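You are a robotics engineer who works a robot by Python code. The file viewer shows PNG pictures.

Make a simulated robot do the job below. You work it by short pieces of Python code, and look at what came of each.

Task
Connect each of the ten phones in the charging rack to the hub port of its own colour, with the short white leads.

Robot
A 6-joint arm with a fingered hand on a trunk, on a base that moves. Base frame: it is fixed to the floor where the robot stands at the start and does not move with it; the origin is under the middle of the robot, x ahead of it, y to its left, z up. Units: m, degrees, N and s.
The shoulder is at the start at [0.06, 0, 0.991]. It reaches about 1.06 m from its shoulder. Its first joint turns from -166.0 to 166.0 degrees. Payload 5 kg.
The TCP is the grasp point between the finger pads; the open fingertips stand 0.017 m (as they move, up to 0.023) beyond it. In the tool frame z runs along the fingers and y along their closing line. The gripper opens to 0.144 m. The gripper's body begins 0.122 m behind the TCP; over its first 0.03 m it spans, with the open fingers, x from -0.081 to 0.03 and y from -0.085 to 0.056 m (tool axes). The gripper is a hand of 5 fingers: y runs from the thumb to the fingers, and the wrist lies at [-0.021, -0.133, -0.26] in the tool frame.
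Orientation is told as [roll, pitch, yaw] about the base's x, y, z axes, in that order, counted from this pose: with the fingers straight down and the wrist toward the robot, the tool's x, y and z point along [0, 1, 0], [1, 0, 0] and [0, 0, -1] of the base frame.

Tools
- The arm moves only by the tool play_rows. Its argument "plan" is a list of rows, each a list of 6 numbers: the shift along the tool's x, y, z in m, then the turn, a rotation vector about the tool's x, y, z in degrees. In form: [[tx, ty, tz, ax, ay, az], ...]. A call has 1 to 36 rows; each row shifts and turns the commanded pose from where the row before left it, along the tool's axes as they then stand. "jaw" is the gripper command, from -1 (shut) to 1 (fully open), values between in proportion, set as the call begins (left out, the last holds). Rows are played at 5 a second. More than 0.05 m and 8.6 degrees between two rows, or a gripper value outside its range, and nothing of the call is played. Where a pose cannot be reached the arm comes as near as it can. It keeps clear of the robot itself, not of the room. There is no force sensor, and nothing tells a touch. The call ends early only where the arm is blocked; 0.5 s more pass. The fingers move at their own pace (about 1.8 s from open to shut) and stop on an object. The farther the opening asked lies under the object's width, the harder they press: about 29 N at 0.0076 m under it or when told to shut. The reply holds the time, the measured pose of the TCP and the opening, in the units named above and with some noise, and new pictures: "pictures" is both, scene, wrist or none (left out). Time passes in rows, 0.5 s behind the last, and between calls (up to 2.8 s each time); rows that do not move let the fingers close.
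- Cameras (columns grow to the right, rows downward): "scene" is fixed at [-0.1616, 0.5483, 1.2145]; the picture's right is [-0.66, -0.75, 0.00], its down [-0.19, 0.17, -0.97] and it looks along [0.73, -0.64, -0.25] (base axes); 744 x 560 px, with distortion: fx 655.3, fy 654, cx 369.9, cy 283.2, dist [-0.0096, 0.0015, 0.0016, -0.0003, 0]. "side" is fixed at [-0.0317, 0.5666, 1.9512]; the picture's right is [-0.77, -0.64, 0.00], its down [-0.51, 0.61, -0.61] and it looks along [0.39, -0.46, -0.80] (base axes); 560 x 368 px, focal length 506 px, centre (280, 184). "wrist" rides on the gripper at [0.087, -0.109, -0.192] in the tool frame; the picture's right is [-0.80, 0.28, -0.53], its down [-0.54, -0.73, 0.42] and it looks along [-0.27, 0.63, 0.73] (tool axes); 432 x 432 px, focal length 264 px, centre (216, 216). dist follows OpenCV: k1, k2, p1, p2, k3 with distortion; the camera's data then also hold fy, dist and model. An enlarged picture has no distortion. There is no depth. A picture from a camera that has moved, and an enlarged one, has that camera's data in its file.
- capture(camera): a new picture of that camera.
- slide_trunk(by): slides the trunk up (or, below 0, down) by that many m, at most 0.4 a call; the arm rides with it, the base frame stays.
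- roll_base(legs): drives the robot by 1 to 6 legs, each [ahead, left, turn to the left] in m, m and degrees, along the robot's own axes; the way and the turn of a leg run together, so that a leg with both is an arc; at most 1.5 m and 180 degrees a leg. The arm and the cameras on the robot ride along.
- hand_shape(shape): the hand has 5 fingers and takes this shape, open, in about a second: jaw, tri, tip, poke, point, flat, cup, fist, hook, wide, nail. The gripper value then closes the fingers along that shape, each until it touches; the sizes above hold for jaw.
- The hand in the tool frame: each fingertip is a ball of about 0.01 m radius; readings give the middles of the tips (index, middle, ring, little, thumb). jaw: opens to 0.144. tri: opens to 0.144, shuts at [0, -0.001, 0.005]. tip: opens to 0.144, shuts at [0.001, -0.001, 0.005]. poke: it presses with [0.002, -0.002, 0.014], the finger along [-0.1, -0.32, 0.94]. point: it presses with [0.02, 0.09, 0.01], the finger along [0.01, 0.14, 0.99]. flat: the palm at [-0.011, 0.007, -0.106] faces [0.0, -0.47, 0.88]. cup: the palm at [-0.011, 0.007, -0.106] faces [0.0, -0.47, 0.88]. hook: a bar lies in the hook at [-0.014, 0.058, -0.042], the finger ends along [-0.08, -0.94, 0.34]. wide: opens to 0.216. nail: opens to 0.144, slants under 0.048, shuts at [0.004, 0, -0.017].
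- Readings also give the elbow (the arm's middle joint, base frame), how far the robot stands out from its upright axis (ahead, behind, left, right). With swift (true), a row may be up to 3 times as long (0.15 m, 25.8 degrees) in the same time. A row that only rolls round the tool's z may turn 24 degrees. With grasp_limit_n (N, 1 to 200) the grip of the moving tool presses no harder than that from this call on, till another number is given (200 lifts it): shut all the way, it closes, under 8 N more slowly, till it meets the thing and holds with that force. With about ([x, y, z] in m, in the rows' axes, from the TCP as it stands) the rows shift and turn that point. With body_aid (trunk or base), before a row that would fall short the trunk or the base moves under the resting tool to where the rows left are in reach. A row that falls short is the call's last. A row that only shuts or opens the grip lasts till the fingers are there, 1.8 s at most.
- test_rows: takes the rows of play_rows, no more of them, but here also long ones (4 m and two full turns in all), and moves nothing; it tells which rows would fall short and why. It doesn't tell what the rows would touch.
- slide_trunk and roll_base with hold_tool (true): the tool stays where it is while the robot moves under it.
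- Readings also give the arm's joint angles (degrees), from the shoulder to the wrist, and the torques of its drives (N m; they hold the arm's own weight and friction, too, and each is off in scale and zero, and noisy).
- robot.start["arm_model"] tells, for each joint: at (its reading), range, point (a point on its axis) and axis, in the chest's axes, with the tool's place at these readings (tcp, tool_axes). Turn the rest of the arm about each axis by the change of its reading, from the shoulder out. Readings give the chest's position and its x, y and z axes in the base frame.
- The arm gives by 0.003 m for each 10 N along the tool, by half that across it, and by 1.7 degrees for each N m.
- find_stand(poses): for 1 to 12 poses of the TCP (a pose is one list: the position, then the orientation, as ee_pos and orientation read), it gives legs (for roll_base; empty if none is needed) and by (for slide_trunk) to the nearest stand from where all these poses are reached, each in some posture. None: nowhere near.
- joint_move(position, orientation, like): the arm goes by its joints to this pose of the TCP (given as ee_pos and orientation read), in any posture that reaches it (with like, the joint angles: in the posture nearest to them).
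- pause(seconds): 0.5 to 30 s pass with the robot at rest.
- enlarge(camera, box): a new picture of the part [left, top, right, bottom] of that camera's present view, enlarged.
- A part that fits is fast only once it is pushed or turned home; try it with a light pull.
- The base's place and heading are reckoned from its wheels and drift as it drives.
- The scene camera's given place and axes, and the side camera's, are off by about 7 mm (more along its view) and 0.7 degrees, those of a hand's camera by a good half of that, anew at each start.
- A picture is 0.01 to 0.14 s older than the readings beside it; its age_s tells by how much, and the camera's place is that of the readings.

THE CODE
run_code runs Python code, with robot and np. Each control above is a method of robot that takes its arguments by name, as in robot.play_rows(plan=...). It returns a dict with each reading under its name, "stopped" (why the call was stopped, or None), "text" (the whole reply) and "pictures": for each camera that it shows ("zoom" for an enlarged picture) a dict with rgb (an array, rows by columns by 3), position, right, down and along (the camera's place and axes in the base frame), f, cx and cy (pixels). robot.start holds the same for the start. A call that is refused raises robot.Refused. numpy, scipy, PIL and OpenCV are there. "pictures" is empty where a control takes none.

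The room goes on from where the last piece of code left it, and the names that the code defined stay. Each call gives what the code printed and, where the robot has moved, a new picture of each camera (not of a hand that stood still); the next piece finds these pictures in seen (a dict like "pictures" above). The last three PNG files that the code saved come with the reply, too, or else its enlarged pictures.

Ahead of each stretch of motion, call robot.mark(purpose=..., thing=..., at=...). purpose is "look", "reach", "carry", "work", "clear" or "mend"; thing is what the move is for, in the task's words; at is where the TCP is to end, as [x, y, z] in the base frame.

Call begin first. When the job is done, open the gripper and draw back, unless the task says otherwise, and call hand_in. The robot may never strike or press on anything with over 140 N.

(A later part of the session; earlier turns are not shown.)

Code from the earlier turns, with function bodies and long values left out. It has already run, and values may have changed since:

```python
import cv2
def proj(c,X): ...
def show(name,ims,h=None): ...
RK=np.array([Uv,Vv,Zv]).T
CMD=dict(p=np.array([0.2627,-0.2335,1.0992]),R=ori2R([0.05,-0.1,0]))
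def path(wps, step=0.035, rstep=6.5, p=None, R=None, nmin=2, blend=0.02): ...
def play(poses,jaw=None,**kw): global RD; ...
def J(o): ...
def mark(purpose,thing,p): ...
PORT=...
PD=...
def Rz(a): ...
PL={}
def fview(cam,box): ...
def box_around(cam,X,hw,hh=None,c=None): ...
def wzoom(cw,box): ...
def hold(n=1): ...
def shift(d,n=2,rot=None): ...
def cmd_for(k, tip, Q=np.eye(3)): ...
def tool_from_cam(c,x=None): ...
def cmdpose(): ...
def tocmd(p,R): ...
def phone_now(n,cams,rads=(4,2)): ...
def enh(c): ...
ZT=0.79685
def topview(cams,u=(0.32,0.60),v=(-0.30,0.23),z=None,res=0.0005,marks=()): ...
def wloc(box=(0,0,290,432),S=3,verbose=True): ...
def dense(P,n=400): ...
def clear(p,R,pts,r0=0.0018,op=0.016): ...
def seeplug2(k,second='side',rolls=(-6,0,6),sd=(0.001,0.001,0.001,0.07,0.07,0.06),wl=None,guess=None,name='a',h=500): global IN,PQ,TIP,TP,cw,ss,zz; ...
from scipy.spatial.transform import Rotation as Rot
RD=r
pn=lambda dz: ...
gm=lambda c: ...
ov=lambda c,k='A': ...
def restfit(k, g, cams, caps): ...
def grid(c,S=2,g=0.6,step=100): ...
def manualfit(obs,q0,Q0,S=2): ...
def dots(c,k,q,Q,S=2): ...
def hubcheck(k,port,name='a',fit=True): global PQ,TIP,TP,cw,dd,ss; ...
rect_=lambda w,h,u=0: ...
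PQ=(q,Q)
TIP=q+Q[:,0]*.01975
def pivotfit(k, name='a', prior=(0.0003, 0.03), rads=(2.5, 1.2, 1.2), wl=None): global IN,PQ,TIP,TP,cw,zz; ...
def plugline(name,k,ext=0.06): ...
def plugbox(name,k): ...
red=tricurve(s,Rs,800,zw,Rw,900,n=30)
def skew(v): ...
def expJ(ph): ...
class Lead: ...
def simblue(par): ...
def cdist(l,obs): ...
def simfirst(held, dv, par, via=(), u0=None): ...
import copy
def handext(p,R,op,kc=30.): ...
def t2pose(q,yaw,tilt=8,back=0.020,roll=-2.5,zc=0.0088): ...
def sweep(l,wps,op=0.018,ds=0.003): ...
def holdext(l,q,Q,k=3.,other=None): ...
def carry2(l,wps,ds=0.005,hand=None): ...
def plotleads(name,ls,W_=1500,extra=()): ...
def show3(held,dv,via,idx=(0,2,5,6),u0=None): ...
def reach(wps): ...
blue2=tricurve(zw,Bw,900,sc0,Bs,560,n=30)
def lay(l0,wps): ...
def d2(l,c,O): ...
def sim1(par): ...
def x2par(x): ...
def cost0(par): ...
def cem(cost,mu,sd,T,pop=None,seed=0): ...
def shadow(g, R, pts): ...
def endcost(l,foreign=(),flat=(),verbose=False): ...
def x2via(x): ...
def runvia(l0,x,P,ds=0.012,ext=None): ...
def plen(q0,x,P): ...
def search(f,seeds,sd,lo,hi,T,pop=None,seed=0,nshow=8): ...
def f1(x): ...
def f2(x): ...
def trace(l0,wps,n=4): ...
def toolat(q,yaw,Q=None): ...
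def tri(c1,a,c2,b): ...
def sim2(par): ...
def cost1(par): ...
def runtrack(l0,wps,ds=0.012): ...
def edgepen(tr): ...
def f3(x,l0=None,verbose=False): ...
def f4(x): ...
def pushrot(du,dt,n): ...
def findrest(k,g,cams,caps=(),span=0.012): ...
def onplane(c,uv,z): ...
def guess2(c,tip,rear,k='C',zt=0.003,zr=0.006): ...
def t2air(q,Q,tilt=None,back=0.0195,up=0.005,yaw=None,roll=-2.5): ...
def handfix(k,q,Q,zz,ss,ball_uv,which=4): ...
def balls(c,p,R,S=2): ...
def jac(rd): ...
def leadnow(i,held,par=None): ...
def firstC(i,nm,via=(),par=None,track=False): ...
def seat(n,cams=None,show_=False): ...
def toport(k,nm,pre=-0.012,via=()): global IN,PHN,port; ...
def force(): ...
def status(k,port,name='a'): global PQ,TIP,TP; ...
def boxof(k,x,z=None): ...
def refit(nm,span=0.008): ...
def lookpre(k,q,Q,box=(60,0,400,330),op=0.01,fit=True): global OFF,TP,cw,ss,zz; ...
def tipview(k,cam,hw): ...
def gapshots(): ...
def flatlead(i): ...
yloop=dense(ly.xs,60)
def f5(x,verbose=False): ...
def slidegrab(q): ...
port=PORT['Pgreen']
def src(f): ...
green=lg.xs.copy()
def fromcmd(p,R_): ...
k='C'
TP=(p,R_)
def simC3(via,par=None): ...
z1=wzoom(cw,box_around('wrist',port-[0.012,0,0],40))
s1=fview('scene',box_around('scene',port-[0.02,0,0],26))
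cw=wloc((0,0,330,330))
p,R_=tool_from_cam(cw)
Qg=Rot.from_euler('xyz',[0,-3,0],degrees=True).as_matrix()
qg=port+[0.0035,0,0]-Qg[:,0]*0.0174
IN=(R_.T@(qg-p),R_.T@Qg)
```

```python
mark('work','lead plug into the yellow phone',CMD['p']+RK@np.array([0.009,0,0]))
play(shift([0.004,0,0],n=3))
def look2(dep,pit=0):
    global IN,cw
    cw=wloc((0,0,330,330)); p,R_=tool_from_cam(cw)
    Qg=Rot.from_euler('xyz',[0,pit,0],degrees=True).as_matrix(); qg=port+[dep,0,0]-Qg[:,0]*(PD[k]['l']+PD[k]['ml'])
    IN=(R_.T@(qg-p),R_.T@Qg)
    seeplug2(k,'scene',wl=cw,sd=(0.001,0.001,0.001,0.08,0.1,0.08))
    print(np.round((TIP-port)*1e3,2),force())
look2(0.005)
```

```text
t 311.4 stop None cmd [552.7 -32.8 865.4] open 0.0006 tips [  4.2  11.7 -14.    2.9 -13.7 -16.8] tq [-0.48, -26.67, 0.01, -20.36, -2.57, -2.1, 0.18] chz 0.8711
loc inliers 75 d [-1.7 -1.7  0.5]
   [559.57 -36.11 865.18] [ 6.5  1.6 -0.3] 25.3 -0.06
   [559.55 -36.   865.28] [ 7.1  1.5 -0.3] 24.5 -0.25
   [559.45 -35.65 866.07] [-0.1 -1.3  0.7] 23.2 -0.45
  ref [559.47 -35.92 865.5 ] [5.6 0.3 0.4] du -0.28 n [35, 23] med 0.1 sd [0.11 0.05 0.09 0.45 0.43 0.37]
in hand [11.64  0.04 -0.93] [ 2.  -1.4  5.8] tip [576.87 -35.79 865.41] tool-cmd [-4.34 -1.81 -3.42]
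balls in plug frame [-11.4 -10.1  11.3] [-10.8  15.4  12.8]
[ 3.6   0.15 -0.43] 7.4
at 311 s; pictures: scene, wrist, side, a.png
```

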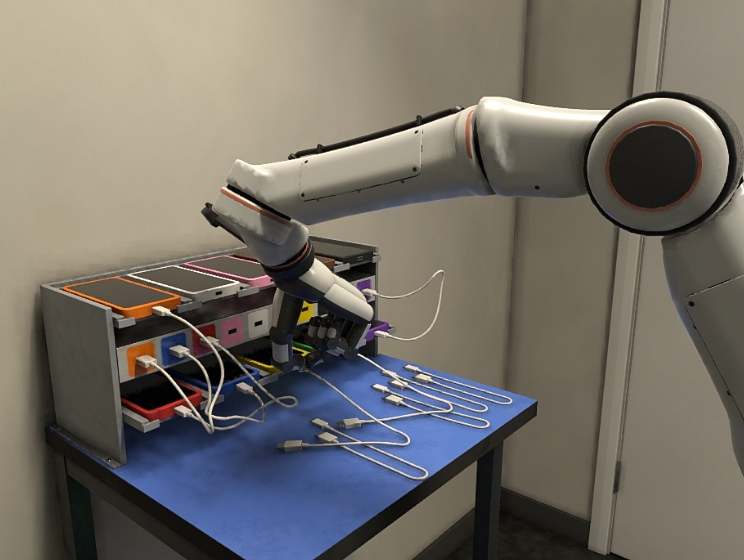

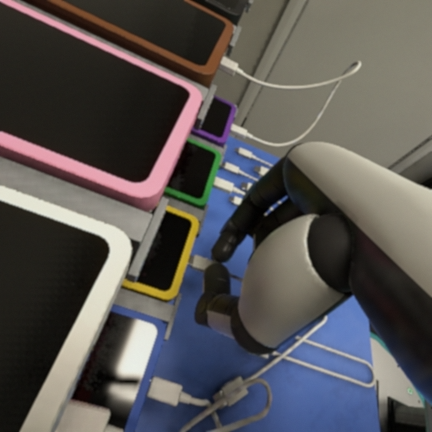

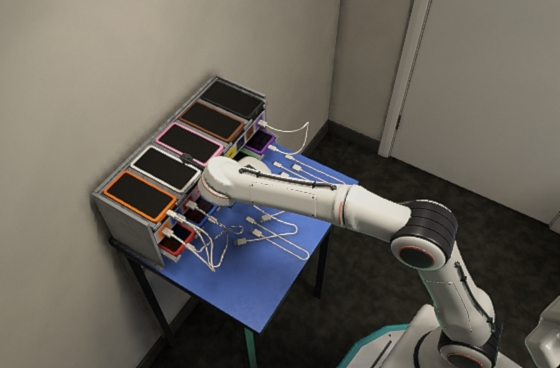

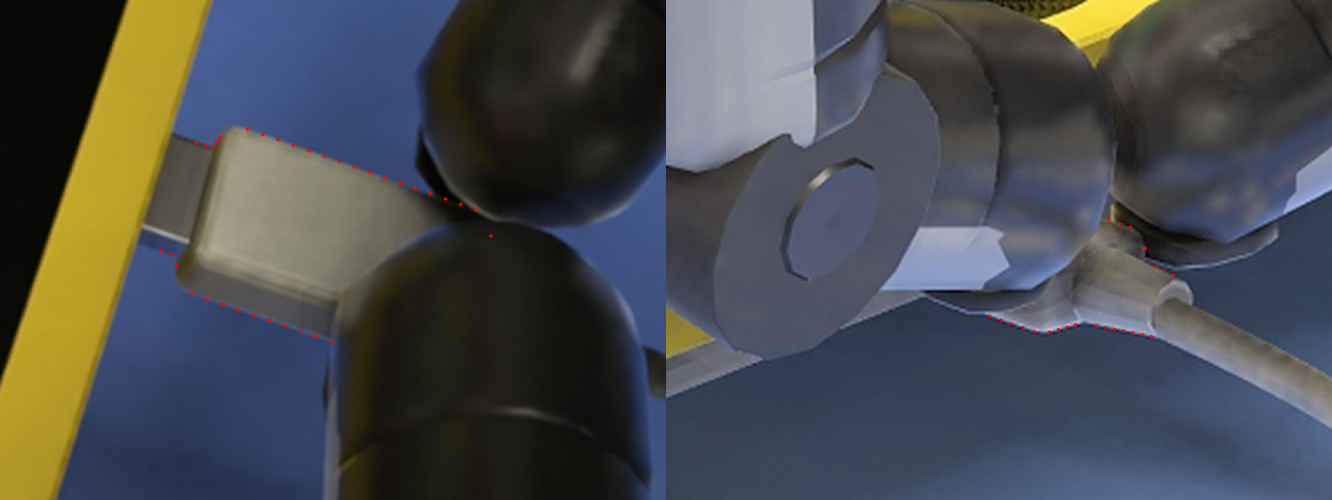

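```python
z1=wzoom(cw,box_around('wrist',port-[0.002,0,0],16))
im=enh(z1) if True else None
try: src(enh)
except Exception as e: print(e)
im=z1['rgb'].copy()
PHN=phone_now('Pyellow',[wzoom(cw,box_around('wrist',port+[0.02,0,0],80))]); print(np.round(PHN*[1e3,1e3,57.3],2))
P0=PORT['Pyellow']+np.r_[PHN[:2],0]
im2=im.copy()
for a in (0,-0.004):
    P=P0+np.array([[a,.00413,.00129],[a,-.00413,.00129],[a,-.00413,-.00129],[a,.00413,-.00129]]); cv2.polylines(im2,[(proj(z1,P)+.5).astype(np.int32)],True,(255,0,0),1)
show('a',[im,im2],800)
```

```text
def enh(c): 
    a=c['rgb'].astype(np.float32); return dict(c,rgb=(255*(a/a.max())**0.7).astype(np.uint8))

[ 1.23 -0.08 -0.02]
at 311 s; pictures: a.png
```

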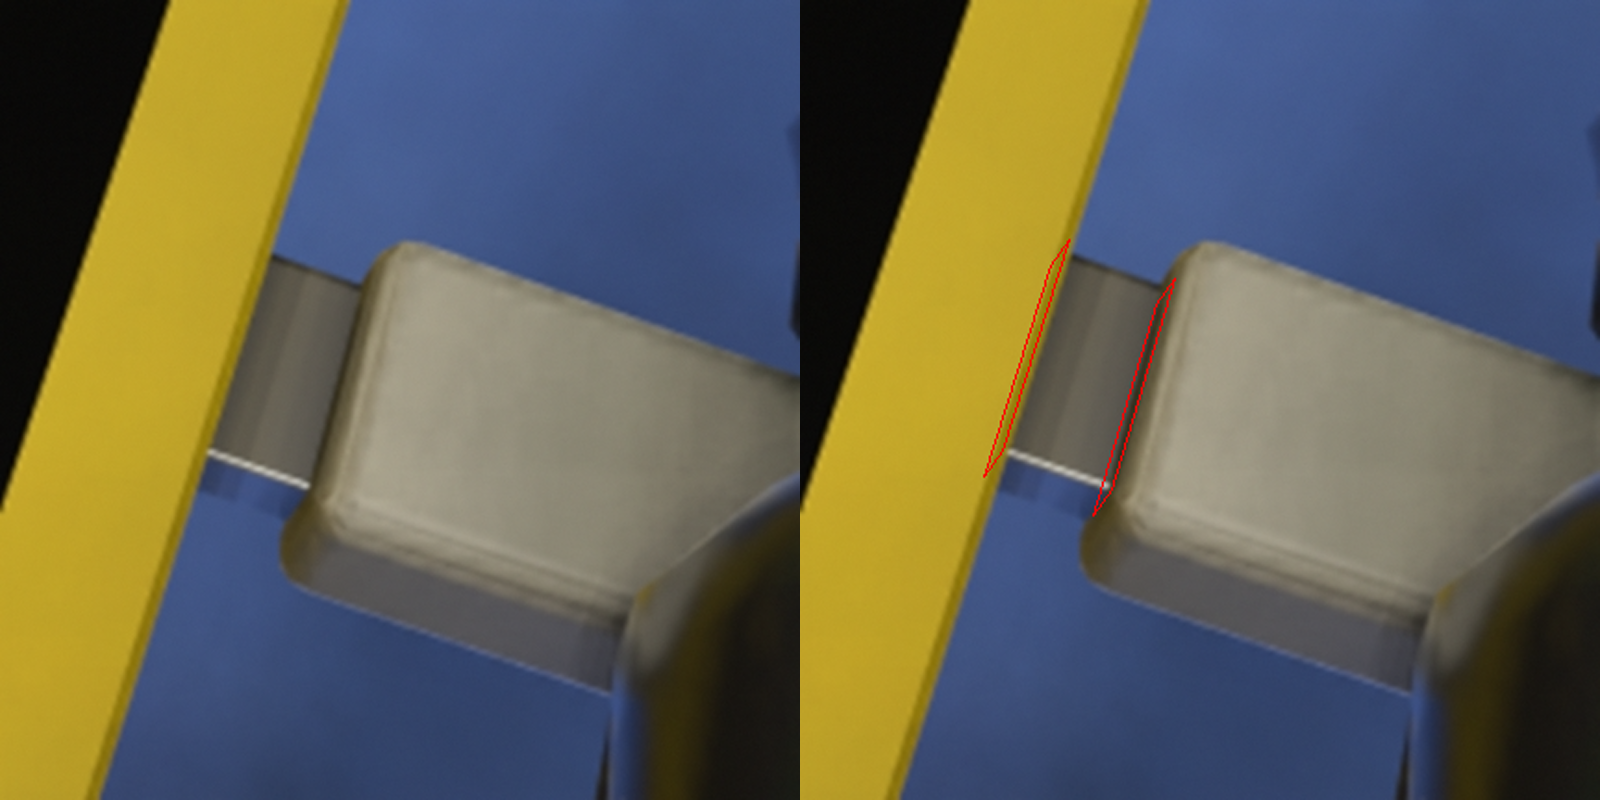

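```python
play(shift([0.003,0,0],n=3)); look2(0.0055)
```

```text
t 312.5 stop None cmd [555.8 -32.8 865.4] open 0.0012 tips [  4.2  11.7 -14.    3.1 -14.3 -17.2] tq [0.28, -26.79, -0.1, -18.92, -2.44, -1.26, 0.03] chz 0.8711
loc inliers 76 d [-1.6 -0.1  0.5]
   [559.8  -35.3  865.57] [ 3.3  0.6 -2.2] 25.3 -0.02
   [559.83 -35.3  865.53] [ 3.5  0.4 -2.1] 25.2 -0.01
   [559.82 -35.35 865.49] [ 3.   0.9 -2.3] 24.7 -0.04
  ref [559.9  -35.27 865.56] [ 3.6  0.4 -1.9] du 0.06 n [29, 30] med 0.12 sd [0.11 0.05 0.06 0.35 0.33 0.35]
in hand [ 7.38  0.36 -1.94] [ 0.1 -1.4  3.3] tip [577.29 -35.86 865.43] tool-cmd [-2.53 -1.29 -3.36]
balls in plug frame [ -6.6 -10.9  11. ] [-6.9 15.1 13.8]
[ 4.02  0.09 -0.4 ] 3.3
at 312 s; pictures: scene, wrist, side, a.png
```

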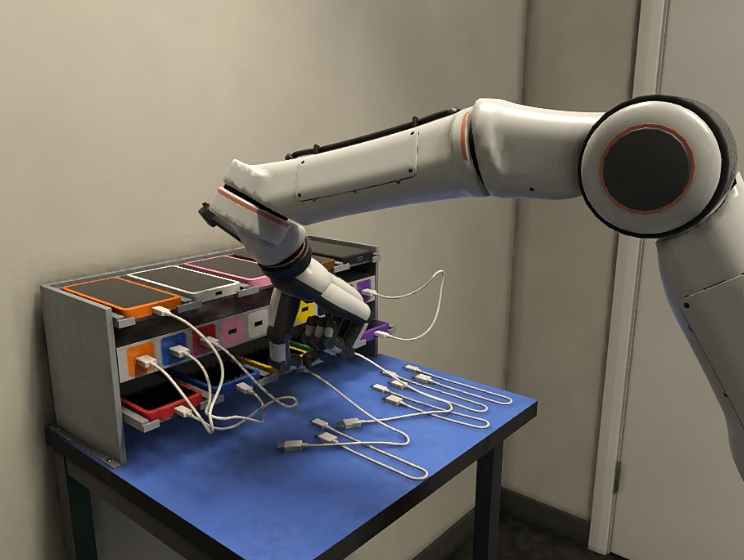

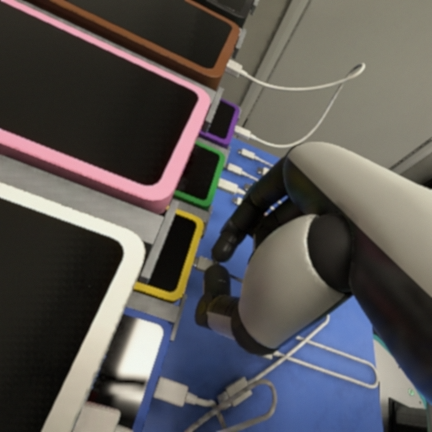

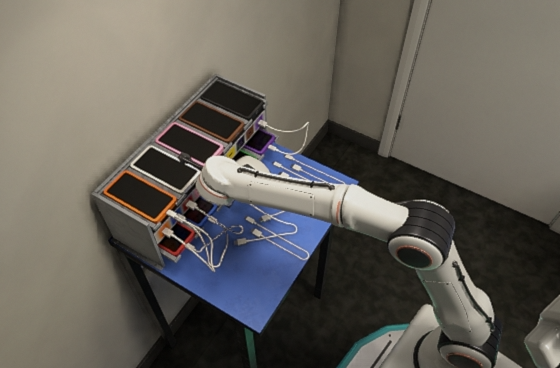

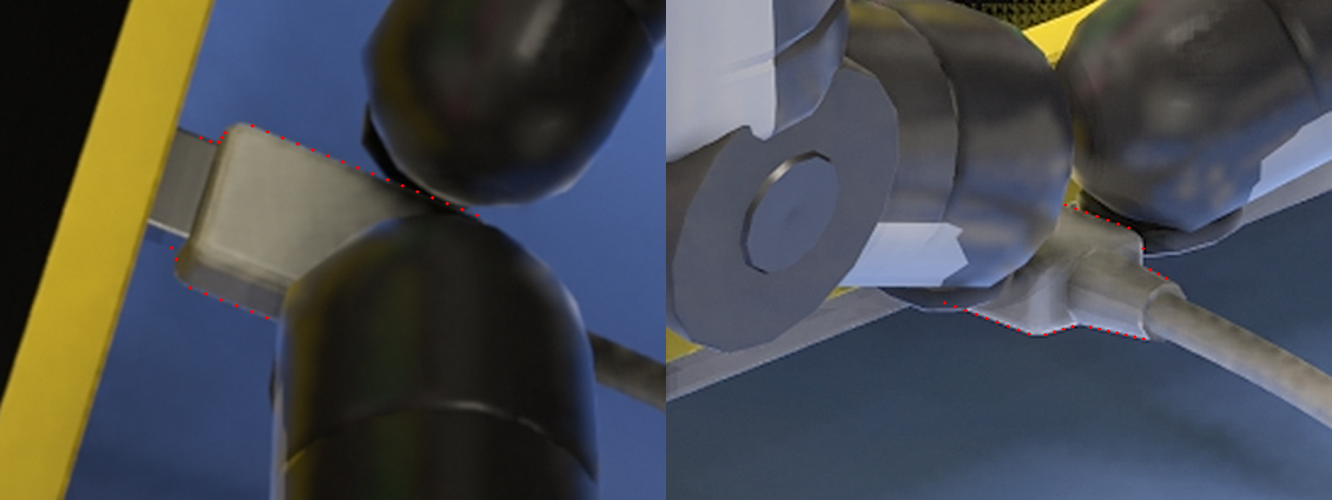

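```python
play(hold(2),jaw=-1,grasp_limit_n=27)
look2(0.004)
```

```text
t 313.3 stop None cmd [555.8 -32.8 865.4] open 0.0001 tips [  5.4   5.9 -17.7   3.2  -8.5 -18.8] tq [0.38, -28.53, 0.07, -17.11, -2.35, -0.74, 0.07] chz 0.8711
loc inliers 66 d [-1.1  0.2  0.7]
   [559.56 -39.8  865.62] [ 1.7  0.2 10.9] 16.7 -0.59
   [559.35 -39.8  865.6 ] [ 2.6  0.4 11.2] 16.7 -0.81
   [559.75 -39.87 865.51] [ 2.4 -0.  11.9] 15.5 -0.51
  ref [559.57 -39.93 865.52] [ 2.3 -0.4 12.5] du -0.54 n [26, 40] med 0.12 sd [0.1  0.05 0.05 0.46 0.25 0.27]
in hand [ 6.58  5.73 -1.84] [-1.5 -1.3 17.6] tip [576.56 -36.18 865.65] tool-cmd [-1.62 -0.7  -2.81]
balls in plug frame [-4.7  1.  15.2] [-2.6 15.5 16. ]
[ 3.29 -0.23 -0.18] 0.3
at 313 s; pictures: scene, wrist, side, a.png
```

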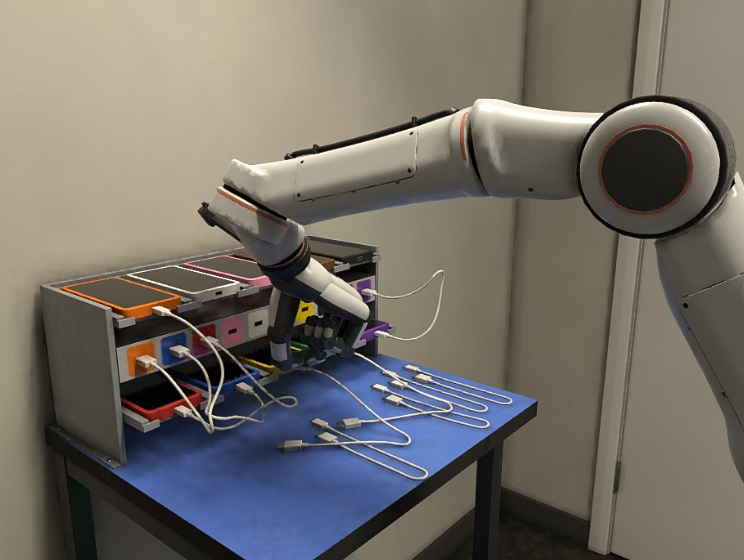

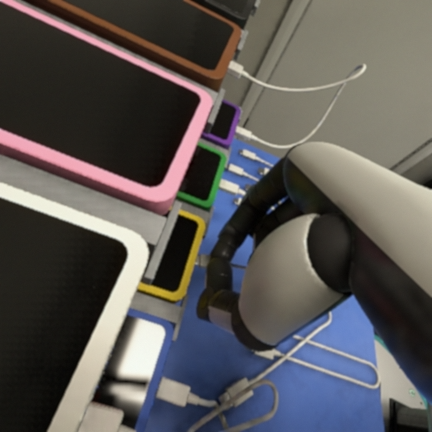

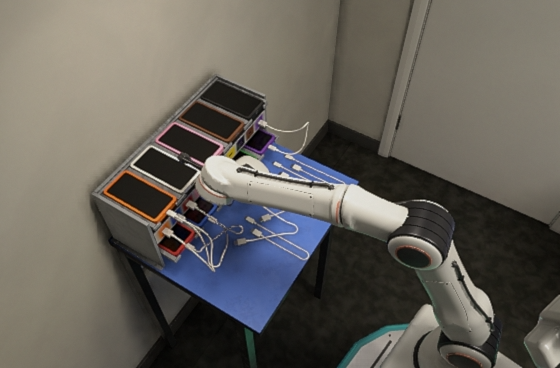

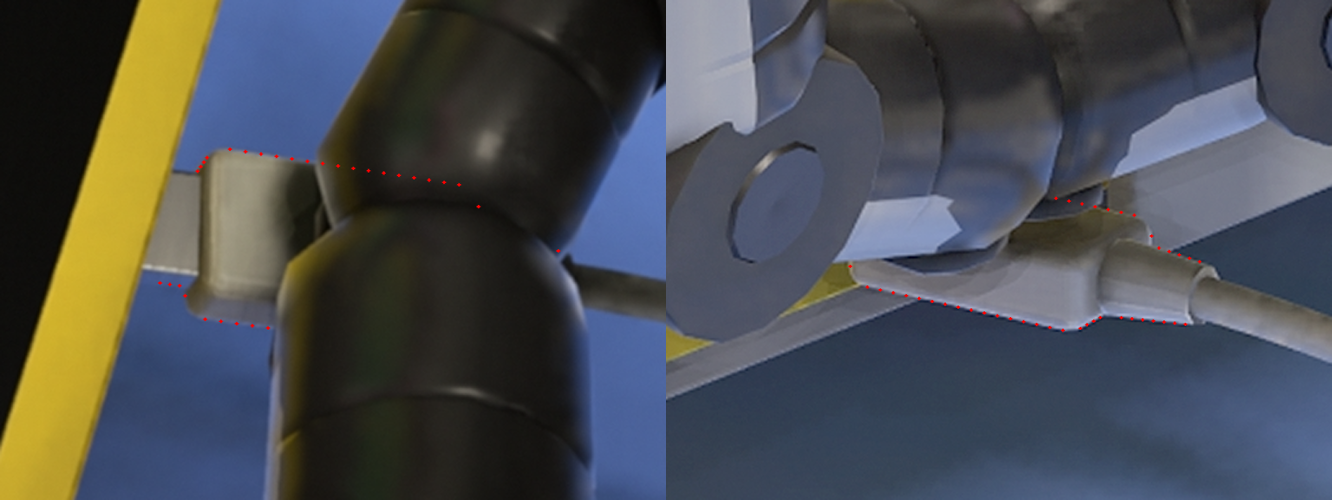

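```python
qq,QQ=PQ
g,R=t2air(qq,QQ,tilt=8,back=0.0225,up=0.005,yaw=6)
p0,R0=cmdpose(); OFF=np.array([-0.001,-0.001,-0.0028])
print(np.round(g*1e3,1),np.round((p0+OFF)*1e3,1))
mark('mend','half-entered plug in the yellow phone',tocmd(g-OFF,R)[0])
g1=g-OFF+[0.002,0,0.0115]
play(path([tocmd(p0+[-0.001,0.0005,0.003],R0),tocmd(g1,R)],step=0.005,rstep=3,blend=0.002),jaw=J(0.014),grasp_limit_n=10)
cw=wloc((0,0,330,330)); p,R_=tool_from_cam(cw); OFF=p-cmdpose()[0]
IN=(R_.T@(qq-p),R_.T@QQ)
seeplug2(k,'scene',wl=cw,sd=(0.001,0.002,0.002,0.08,0.12,0.12)); print(np.round((TIP-port)*1e3,2))
```

```text
[536.3 -46.2 853. ] [554.8 -33.8 862.6]
t 314.9 stop None cmd [539.3 -45.2 867.3] open 0.0146 tips [  4.1  17.6 -15.8   3.1 -17.5 -16.8] tq [0.86, -27.59, -0.19, -17.55, -2.69, -0.82, 0.07] chz 0.8711
loc inliers 144 d [-1.4 -1.4  0.4]
   [560.19 -40.15 865.36] [ 1.5 -0.7 12.8] 26.7 0.13
   [559.88 -39.99 865.64] [-1.4 -1.  13.2] 26.4 -0.22
   [559.93 -40.01 865.6 ] [ 2.  -1.5 13.6] 26.2 -0.17
  ref [560.24 -39.69 866.13] [ 2.8 -3.1 14. ] du 0.03 n [54, 1] med 0.14 sd [0.31 0.18 0.31 0.99 0.77 0.48]
in hand [22.69 -4.18  0.43] [ 4.1 -9.8  7.7] tip [577.09 -35.47 867.06] tool-cmd [-1.   -1.27 -3.94]
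balls in plug frame [-22.6 -17.5  16.2] [-19.1  17.4  13.8]
[3.82 0.47 1.23]
at 315 s; pictures: scene, wrist, side, a.png
```

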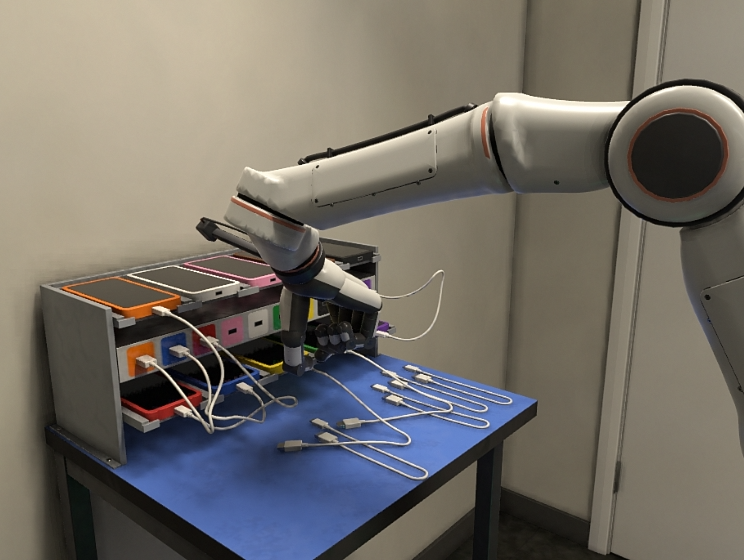

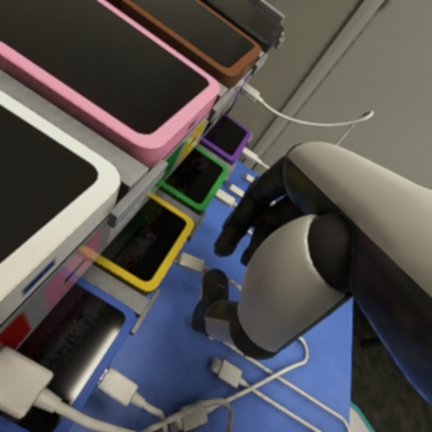

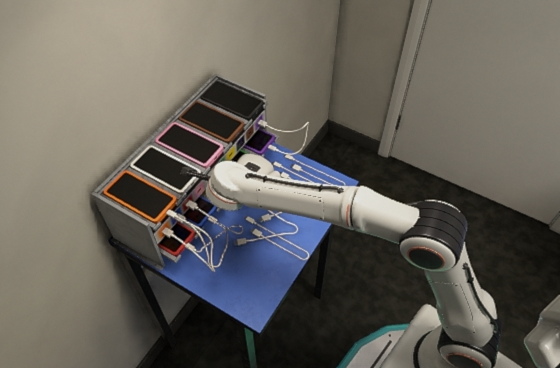

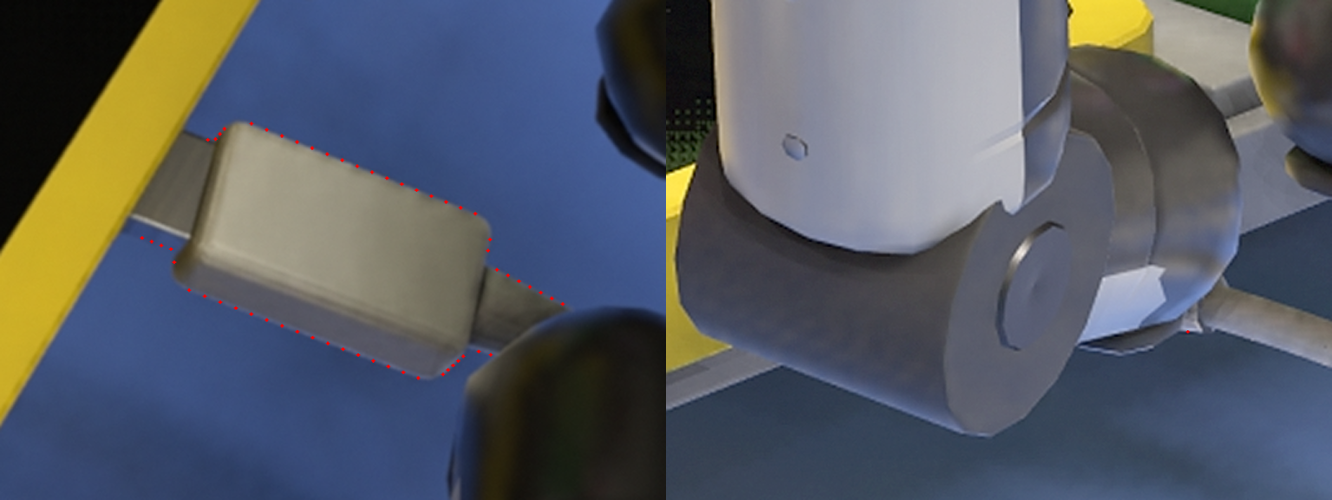

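```python
OFF=np.array([-0.001,-0.0012,-0.003])
tip=np.array([0.577,-0.0358,0.8656]); Q6=Rz(np.radians(6)); q6=tip-Q6[:,0]*0.0174
g,R=t2air(q6,Q6,tilt=8,back=0.0225,up=0.0058,yaw=6)
p0,R0=cmdpose(); print(np.round((g-OFF-p0)*1e3,1))
gm=g-OFF; gm1=np.r_[(p0[:2]*0.6+gm[:2]*0.4),gm[2]+0.001]
play(path([tocmd(gm1,R),tocmd(gm,R)],step=0.005,blend=0.002))
play(hold(2),jaw=-1,grasp_limit_n=10)
cw=wloc((0,0,330,330)); p,R_=tool_from_cam(cw)
IN=(R_.T@(q6-p),R_.T@Q6)
seeplug2(k,'scene',wl=cw,sd=(0.001,0.001,0.001,0.08,0.1,0.1)); print(np.round((TIP-port)*1e3,2))
```

```text
[ -2.3   5.  -10.2]
t 315.9 stop None cmd [537.1 -40.2 857.1] open 0.0146 tips [  4.1  17.6 -15.8   3.1 -17.5 -16.8] tq [1.11, -26.16, 0.49, -17.99, -2.48, -0.6, 0.13] chz 0.8711
t 317.6 stop None cmd [537.1 -40.2 857.1] open 0.0002 tips [  4.9   8.4 -15.4   2.6 -11.  -17.9] tq [0.94, -26.58, 0.23, -18.55, -2.51, -0.88, 0.04] chz 0.8711
loc inliers 175 d [-1.7 -1.5  1.1]
   [558.86 -38.24 865.13] [-0.7 -3.4  7.6] 20.8 0.02
   [558.8  -38.38 864.86] [-6.5 -2.3  7.1] 20.6 -0.02
   [558.78 -37.98 865.55] [ 0.3 -3.9  7.8] 20.5 -0.09
  ref [558.89 -38.11 865.31] [ 0.9 -4.1  8.1] du -0.0 n [55, 0] med 0.13 sd [0.32 0.29 0.46 1.13 0.81 0.55]
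in hand [25.4  -0.04 -7.33] [  2.8 -11.    1.6] tip [576.07 -35.67 866.55] tool-cmd [-2.07 -1.05 -2.64]
balls in plug frame [-21.2  -7.5   7. ] [-23.2  12.1   8.3]
[2.8  0.28 0.71]
at 318 s; pictures: scene, wrist, side, a.png
```

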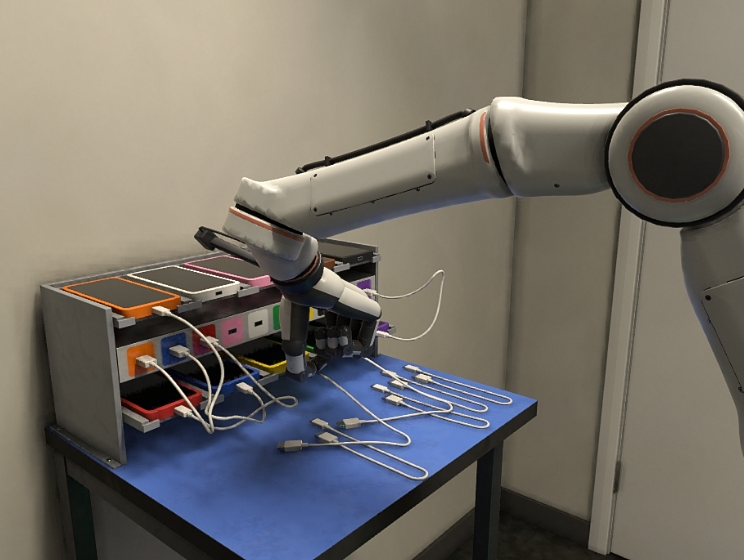

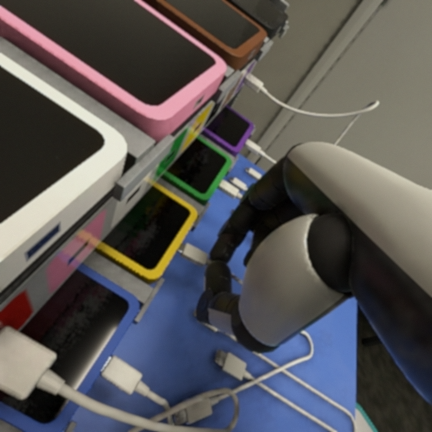

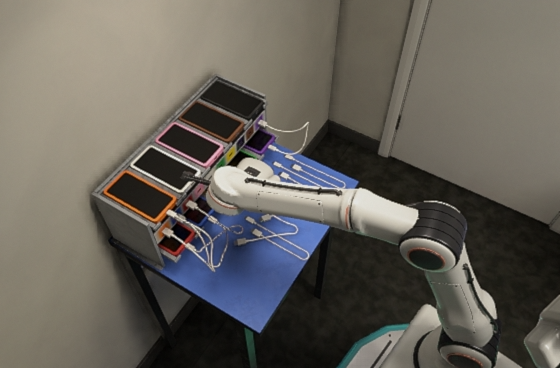

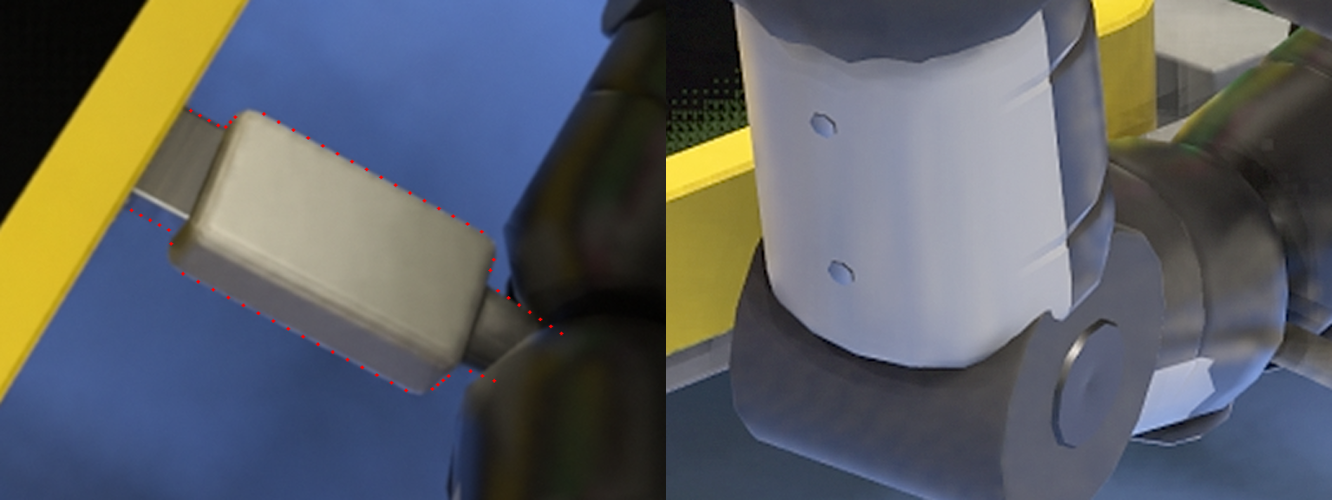

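```python
mark('work','lead plug into the yellow phone',cmd_for(k,port+[0.008,0,0])[0])
tp=TIP.copy(); tp[2]-=0.0003
t1=cmd_for(k,tp+[0.0005,0,0],Rot.from_euler('y',-0.7,degrees=True).as_matrix())
play(path([t1],nmin=3,rstep=3))
T0=np.array(RD['joint torques'])
play(shift([0.005,0,0],n=3))
dp=status(k,port)
```

```text
t 318.9 stop None cmd [536.5 -34.4 859.3] open 0.0002 tips [  4.9   8.4 -15.4   2.6 -11.  -17.9] tq [0.87, -29.25, 0.1, -17.76, -2.73, -1.28, 0.14] chz 0.8711
t 320.0 stop None cmd [541.5 -34.4 859.2] open 0.0002 tips [  5.2   8.  -16.    2.4  -9.9 -18.3] tq [-0.22, -28.51, 0.12, -19.77, -2.8, -2.23, 0.35] chz 0.8711
loc inliers 87 d [-0.9 -0.4  1.1]
slide -0.35 side -0.89 pivot 1.9 roll -0.1 n 35 med 0.18 n dir [-0.01 -0.84  0.54] tip [579.53 -36.09 865.38] [ 0.1 -2.  -1.5] tool-cmd [-3.69 -1.29 -3.9 ]
tip-port [ 6.26 -0.15 -0.45] F 4.7
at 320 s; pictures: scene, wrist, side, a.png
```

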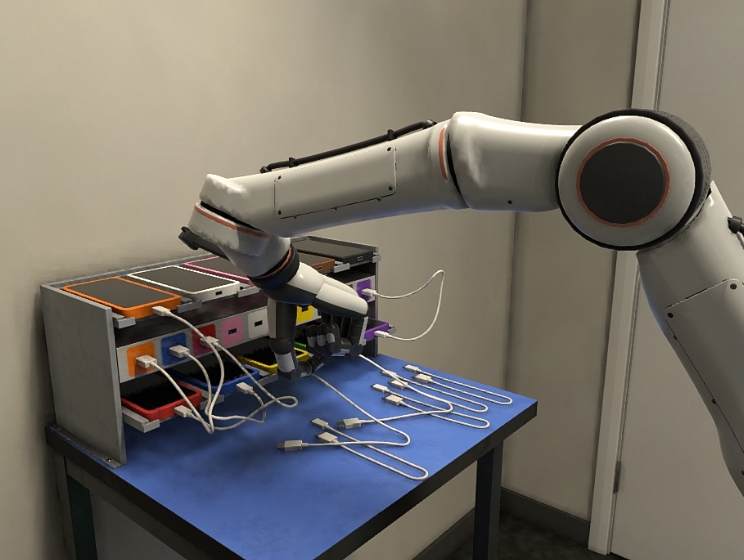

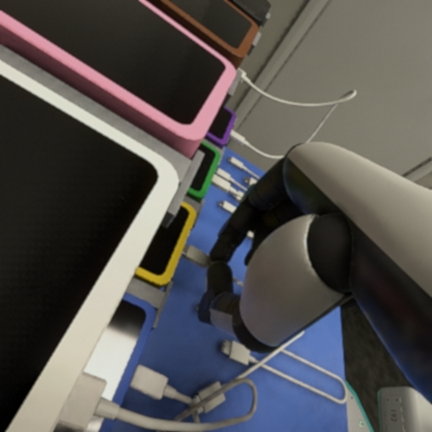

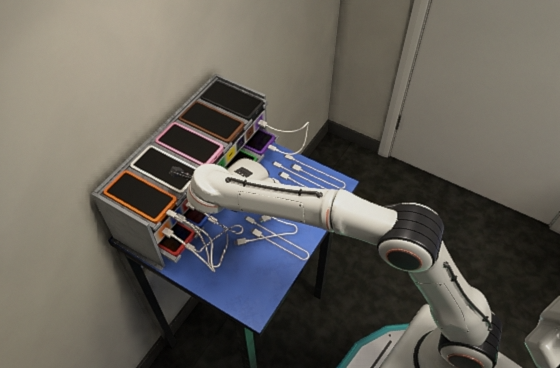

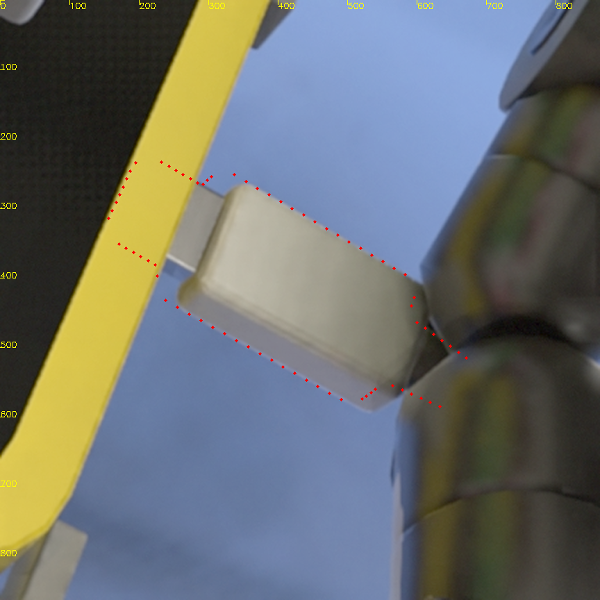

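```python
play(shift([0.0068,-0.0003,0.001],n=4))
cw=wloc((0,0,330,330)); p,R_=tool_from_cam(cw); print(np.round((p-cmdpose()[0])*1e3,2),force())
z1=wzoom(cw,box_around('wrist',port-[0.008,0,0],26)); s1=fview('scene',box_around('scene',port-[0.02,0,0],26))
show('a',[z1,s1],600)
```

```text
t 321.0 stop None cmd [548.4 -34.7 860.2] open 0.0002 tips [  5.    8.4 -14.6   1.5 -10.4 -18. ] tq [-0.9, -29.14, -0.17, -21.45, -3.13, -3.61, 0.58] chz 0.8711
loc inliers 73 d [-0.9 -1.3  0.5]
[-5.68 -0.97 -4.03] 10.9
at 321 s; pictures: scene, wrist, side, a.png
```

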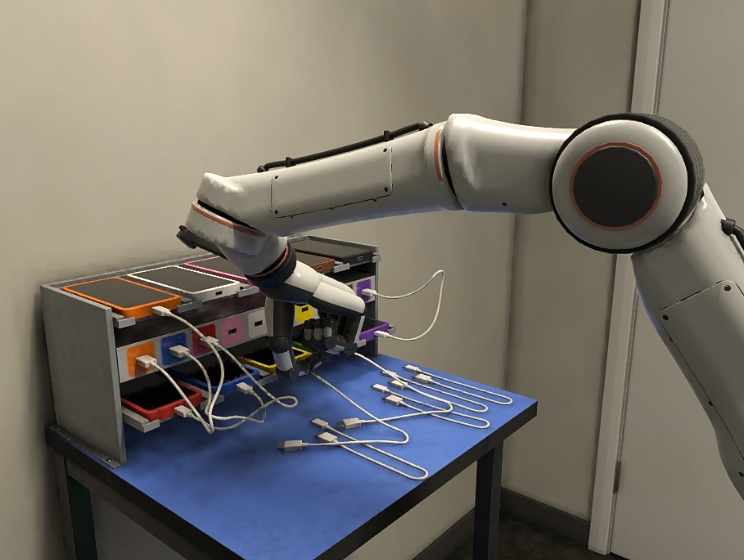

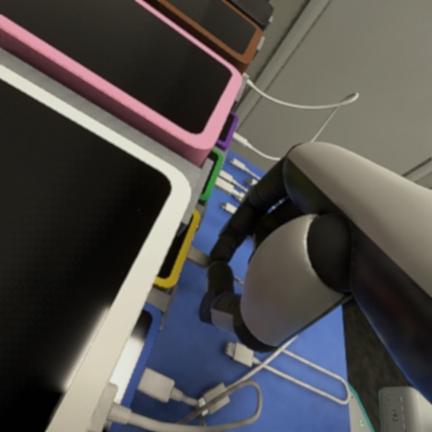

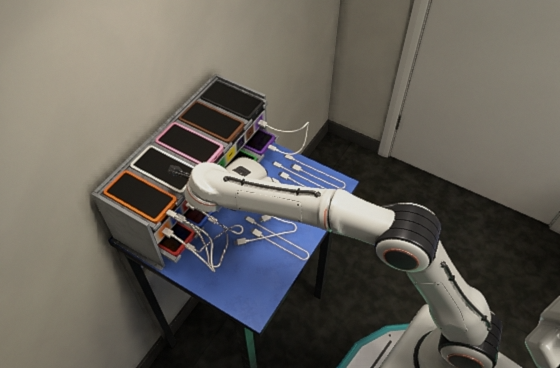

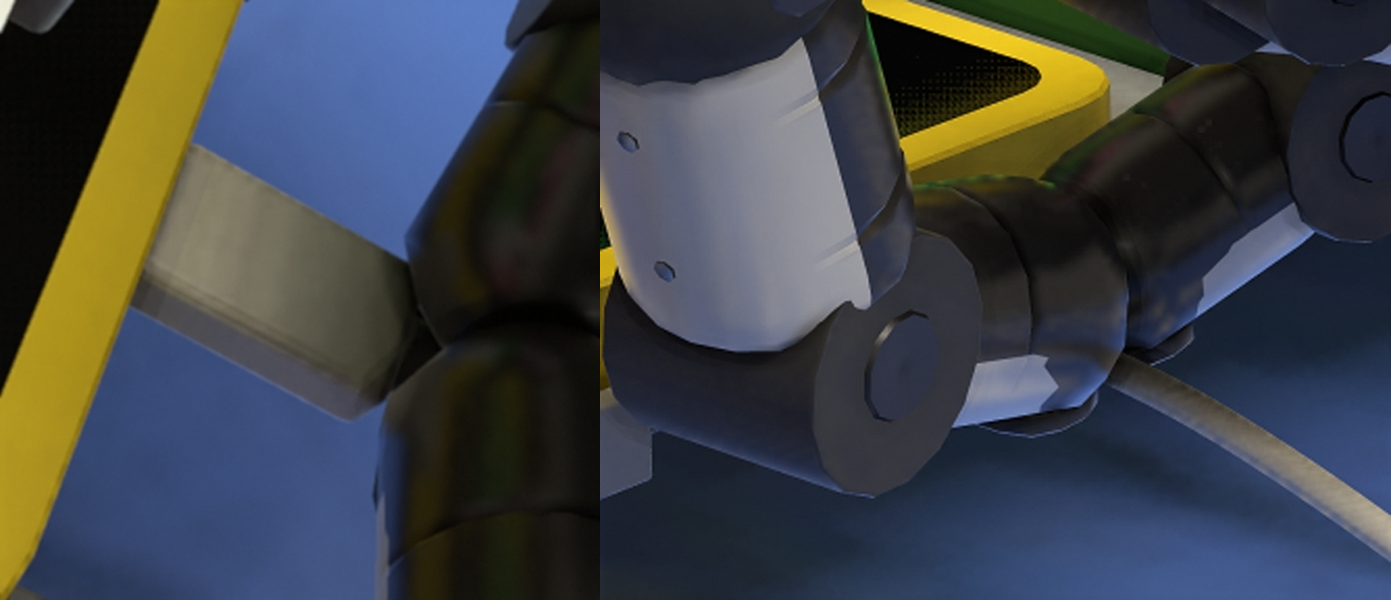

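```python
play(shift([-0.0088,0,0],n=3))
cw=wloc((0,0,330,330)); p,R_=tool_from_cam(cw); print(np.round((p-cmdpose()[0])*1e3,2),force())
print(np.round(phone_now('Pyellow',[wzoom(cw,box_around('wrist',port+[0.02,0,0],80))])*[1e3,1e3,57.3],2))
z1=wzoom(cw,box_around('wrist',port-[0.008,0,0],26)); 
cs=fview('scene',[200,330,560,560]); cd=fview('side',[170,130,380,300])
show('a',[z1,cs],600); show('b',topview([cs,cd]),560)
```

```text
t 321.8 stop None cmd [539.5 -34.7 860.3] open 0.0002 tips [  4.9   7.3 -14.1   1.6 -10.7 -17. ] tq [1.0, -28.18, 0.58, -16.31, -2.22, 0.31, -0.2] chz 0.8702
loc inliers 78 d [-2.  -0.8  0.2]
[ 0.66 -1.51 -3.61] -7.0
[0.03 0.01 0.  ]
at 322 s; pictures: scene, wrist, side, a.png
```

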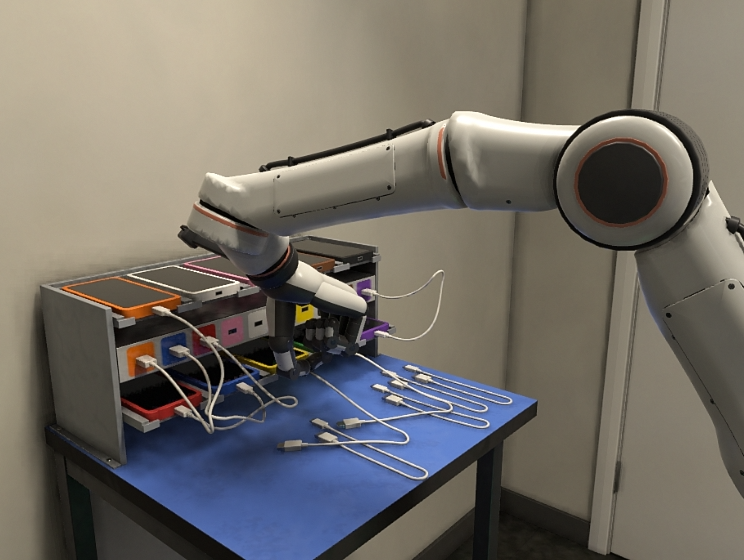

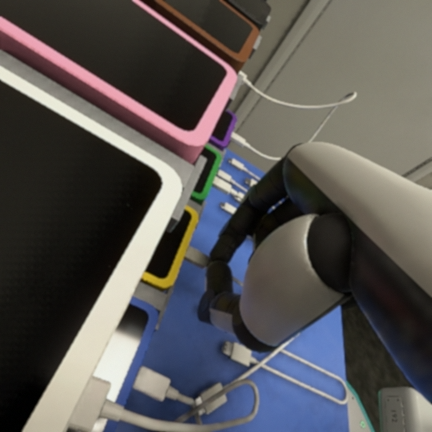

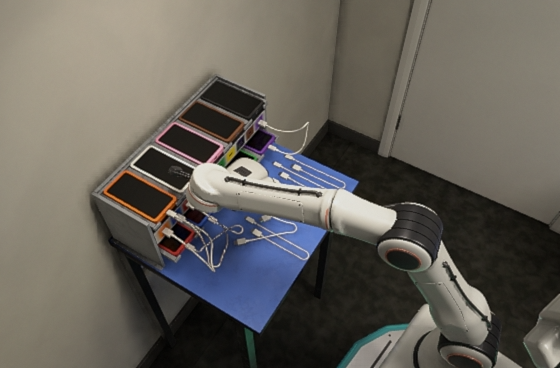

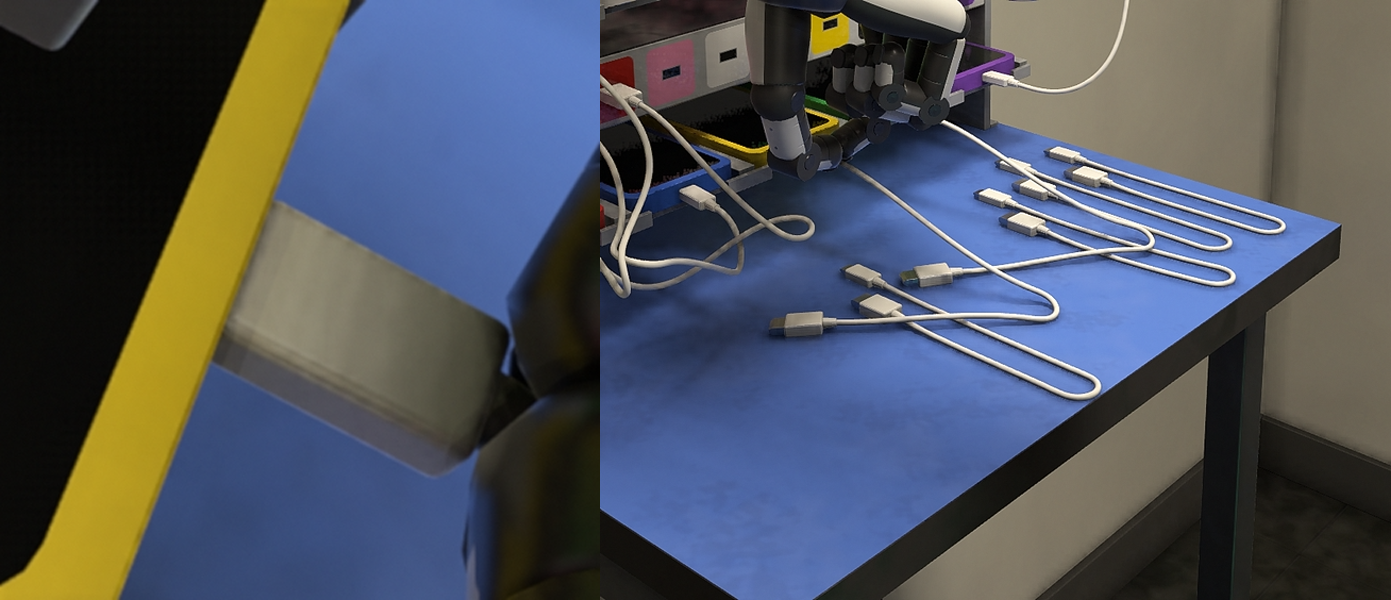

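```python
c=cs
sc=fview('scene',[270,425,330,470]); show('a',[grid(sc,1)],560)
PL['A3']=np.array([0.484,0.048,0.8]); refit('A3',0.016)
for nm in ('A4','C4'): refit(nm)
PL['A5']=np.array([0.464,-0.048,1.08]); refit('A5',0.012)
ly=simC3([((0.518,-0.018,0.850),24)]); print(ly.info())
q=np.r_[PL['A3'][:2],ZT+PD['A']['h']]; yaw=np.degrees(PL['A3'][2])
for tl in (8,):
  for dy in (0,-8,8):
    g,R=t2pose(q,yaw+dy,tl,back=0.0215,zc=0.0108)
    print(dy,'A4',clear(g,R,np.r_[boxof('A',PL['A4']),boxof('C',PL['C4'])],op=0.010),'own',clear(g,R,dense(ly.xs[:18],100),op=0.010),'red',clear(g,R,dense(red,100),op=0.01),'blue',clear(g,R,dense(blue2,100),op=0.01))
show('b',topview([cs,cd]),560)
```

```text
flat [488.5  44.8] 43.9 68.4
flat [467.6   1.7] -1.4 67.7
flat [506.6 -23.5] -1.7 82.3
flat [473.4 -51.4] 56.2 58.7
([493, 50, 800], [-0.8, -0.3, 47.7], 'apex', [394, -59, 798])
0 A4 {'index': -1.8, 'thumb': 17.7, 'middle': 7.3, 'ring': 19.4, 'little': 31.2, 'palm': 80.9} own {'index': 9.0, 'thumb': 78.1, 'middle': 6.1, 'ring': 5.5, 'little': 18.7, 'palm': 38.7} red {'index': 23.1, 'thumb': 34.7, 'middle': 28.1, 'ring': 45.8, 'little': 62.4, 'palm': 11.1} blue {'index': 44.2, 'thumb': 42.4, 'middle': 61.0, 'ring': 86.2, 'little': 108.8, 'palm': 67.7}
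-8 A4 {'index': -3.3, 'thumb': 21.6, 'middle': 7.3, 'ring': 19.9, 'little': 31.5, 'palm': 79.9} own {'index': 7.8, 'thumb': 81.7, 'middle': 10.6, 'ring': 14.2, 'little': 29.2, 'palm': 41.0} red {'index': 23.0, 'thumb': 36.2, 'middle': 29.2, 'ring': 47.6, 'little': 64.2, 'palm': 11.5} blue {'index': 45.6, 'thumb': 38.8, 'middle': 61.2, 'ring': 85.3, 'little': 106.9, 'palm': 71.4}
8 A4 {'index': -1.2, 'thumb': 14.0, 'middle': 7.3, 'ring': 17.9, 'little': 31.0, 'palm': 81.6} own {'index': 11.6, 'thumb': 74.4, 'middle': 3.2, 'ring': -2.3, 'little': 10.1, 'palm': 37.2} red {'index': 23.4, 'thumb': 32.8, 'middle': 27.0, 'ring': 44.3, 'little': 60.6, 'palm': 11.1} blue {'index': 42.1, 'thumb': 44.2, 'middle': 60.1, 'ring': 86.1, 'little': 109.0, 'palm': 63.7}
at 322 s; pictures: a.png
```

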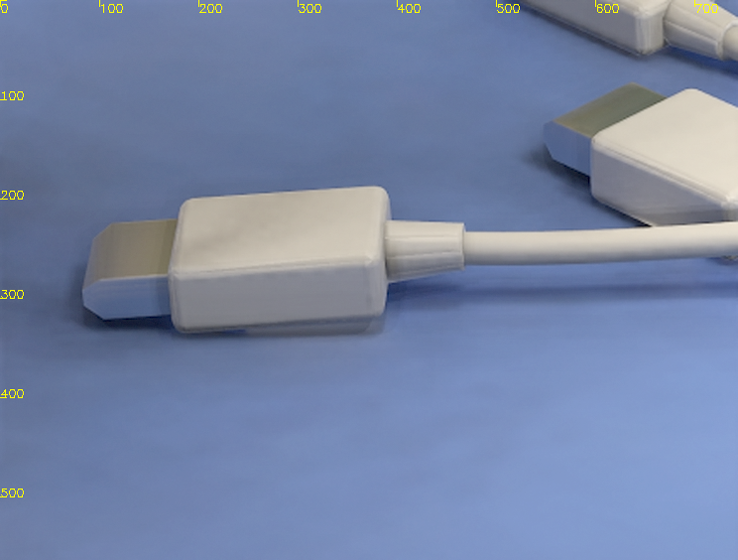

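```python
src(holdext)
ly=simC3([((0.518,-0.018,0.850),24)])
ly=carry2(ly,[((0.4885,0.0448,0.8012),43.9)])
H=PORT['Hyellow']-[0.011,0,0]; ls=[]
for via in ([((0.49,0.04,0.83),42),((0.50,-0.01,0.905),32)],[((0.49,0.04,0.83),42),((0.47,-0.01,0.91),32)],[((0.49,0.04,0.83),42),((0.52,-0.04,0.92),30)],[((0.49,0.04,0.83),42),((0.50,0.0,0.95),32)]):
    l=carry2(copy.deepcopy(ly),via+[(H-[0.035,0,0],0),(H,0)]); ls.append(l); print(np.round(l.xs[::3]*1e3).astype(int).tolist())
plotleads('a',ls,extra=[red,blue2,green,yloop])
```

```text
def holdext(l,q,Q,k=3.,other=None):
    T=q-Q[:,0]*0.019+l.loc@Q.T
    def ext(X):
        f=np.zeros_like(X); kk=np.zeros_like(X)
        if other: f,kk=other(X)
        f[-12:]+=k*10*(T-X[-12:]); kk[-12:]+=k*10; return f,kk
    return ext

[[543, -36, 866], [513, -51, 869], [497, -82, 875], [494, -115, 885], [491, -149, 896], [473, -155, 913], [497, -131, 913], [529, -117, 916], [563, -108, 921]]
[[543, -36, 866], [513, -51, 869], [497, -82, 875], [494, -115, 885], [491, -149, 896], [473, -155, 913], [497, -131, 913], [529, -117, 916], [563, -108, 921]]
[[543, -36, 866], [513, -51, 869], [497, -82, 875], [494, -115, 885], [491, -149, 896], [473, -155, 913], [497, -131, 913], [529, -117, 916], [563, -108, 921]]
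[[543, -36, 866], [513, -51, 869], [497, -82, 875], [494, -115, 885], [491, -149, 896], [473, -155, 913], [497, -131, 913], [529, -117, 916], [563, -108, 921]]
at 322 s; pictures: a.png
```

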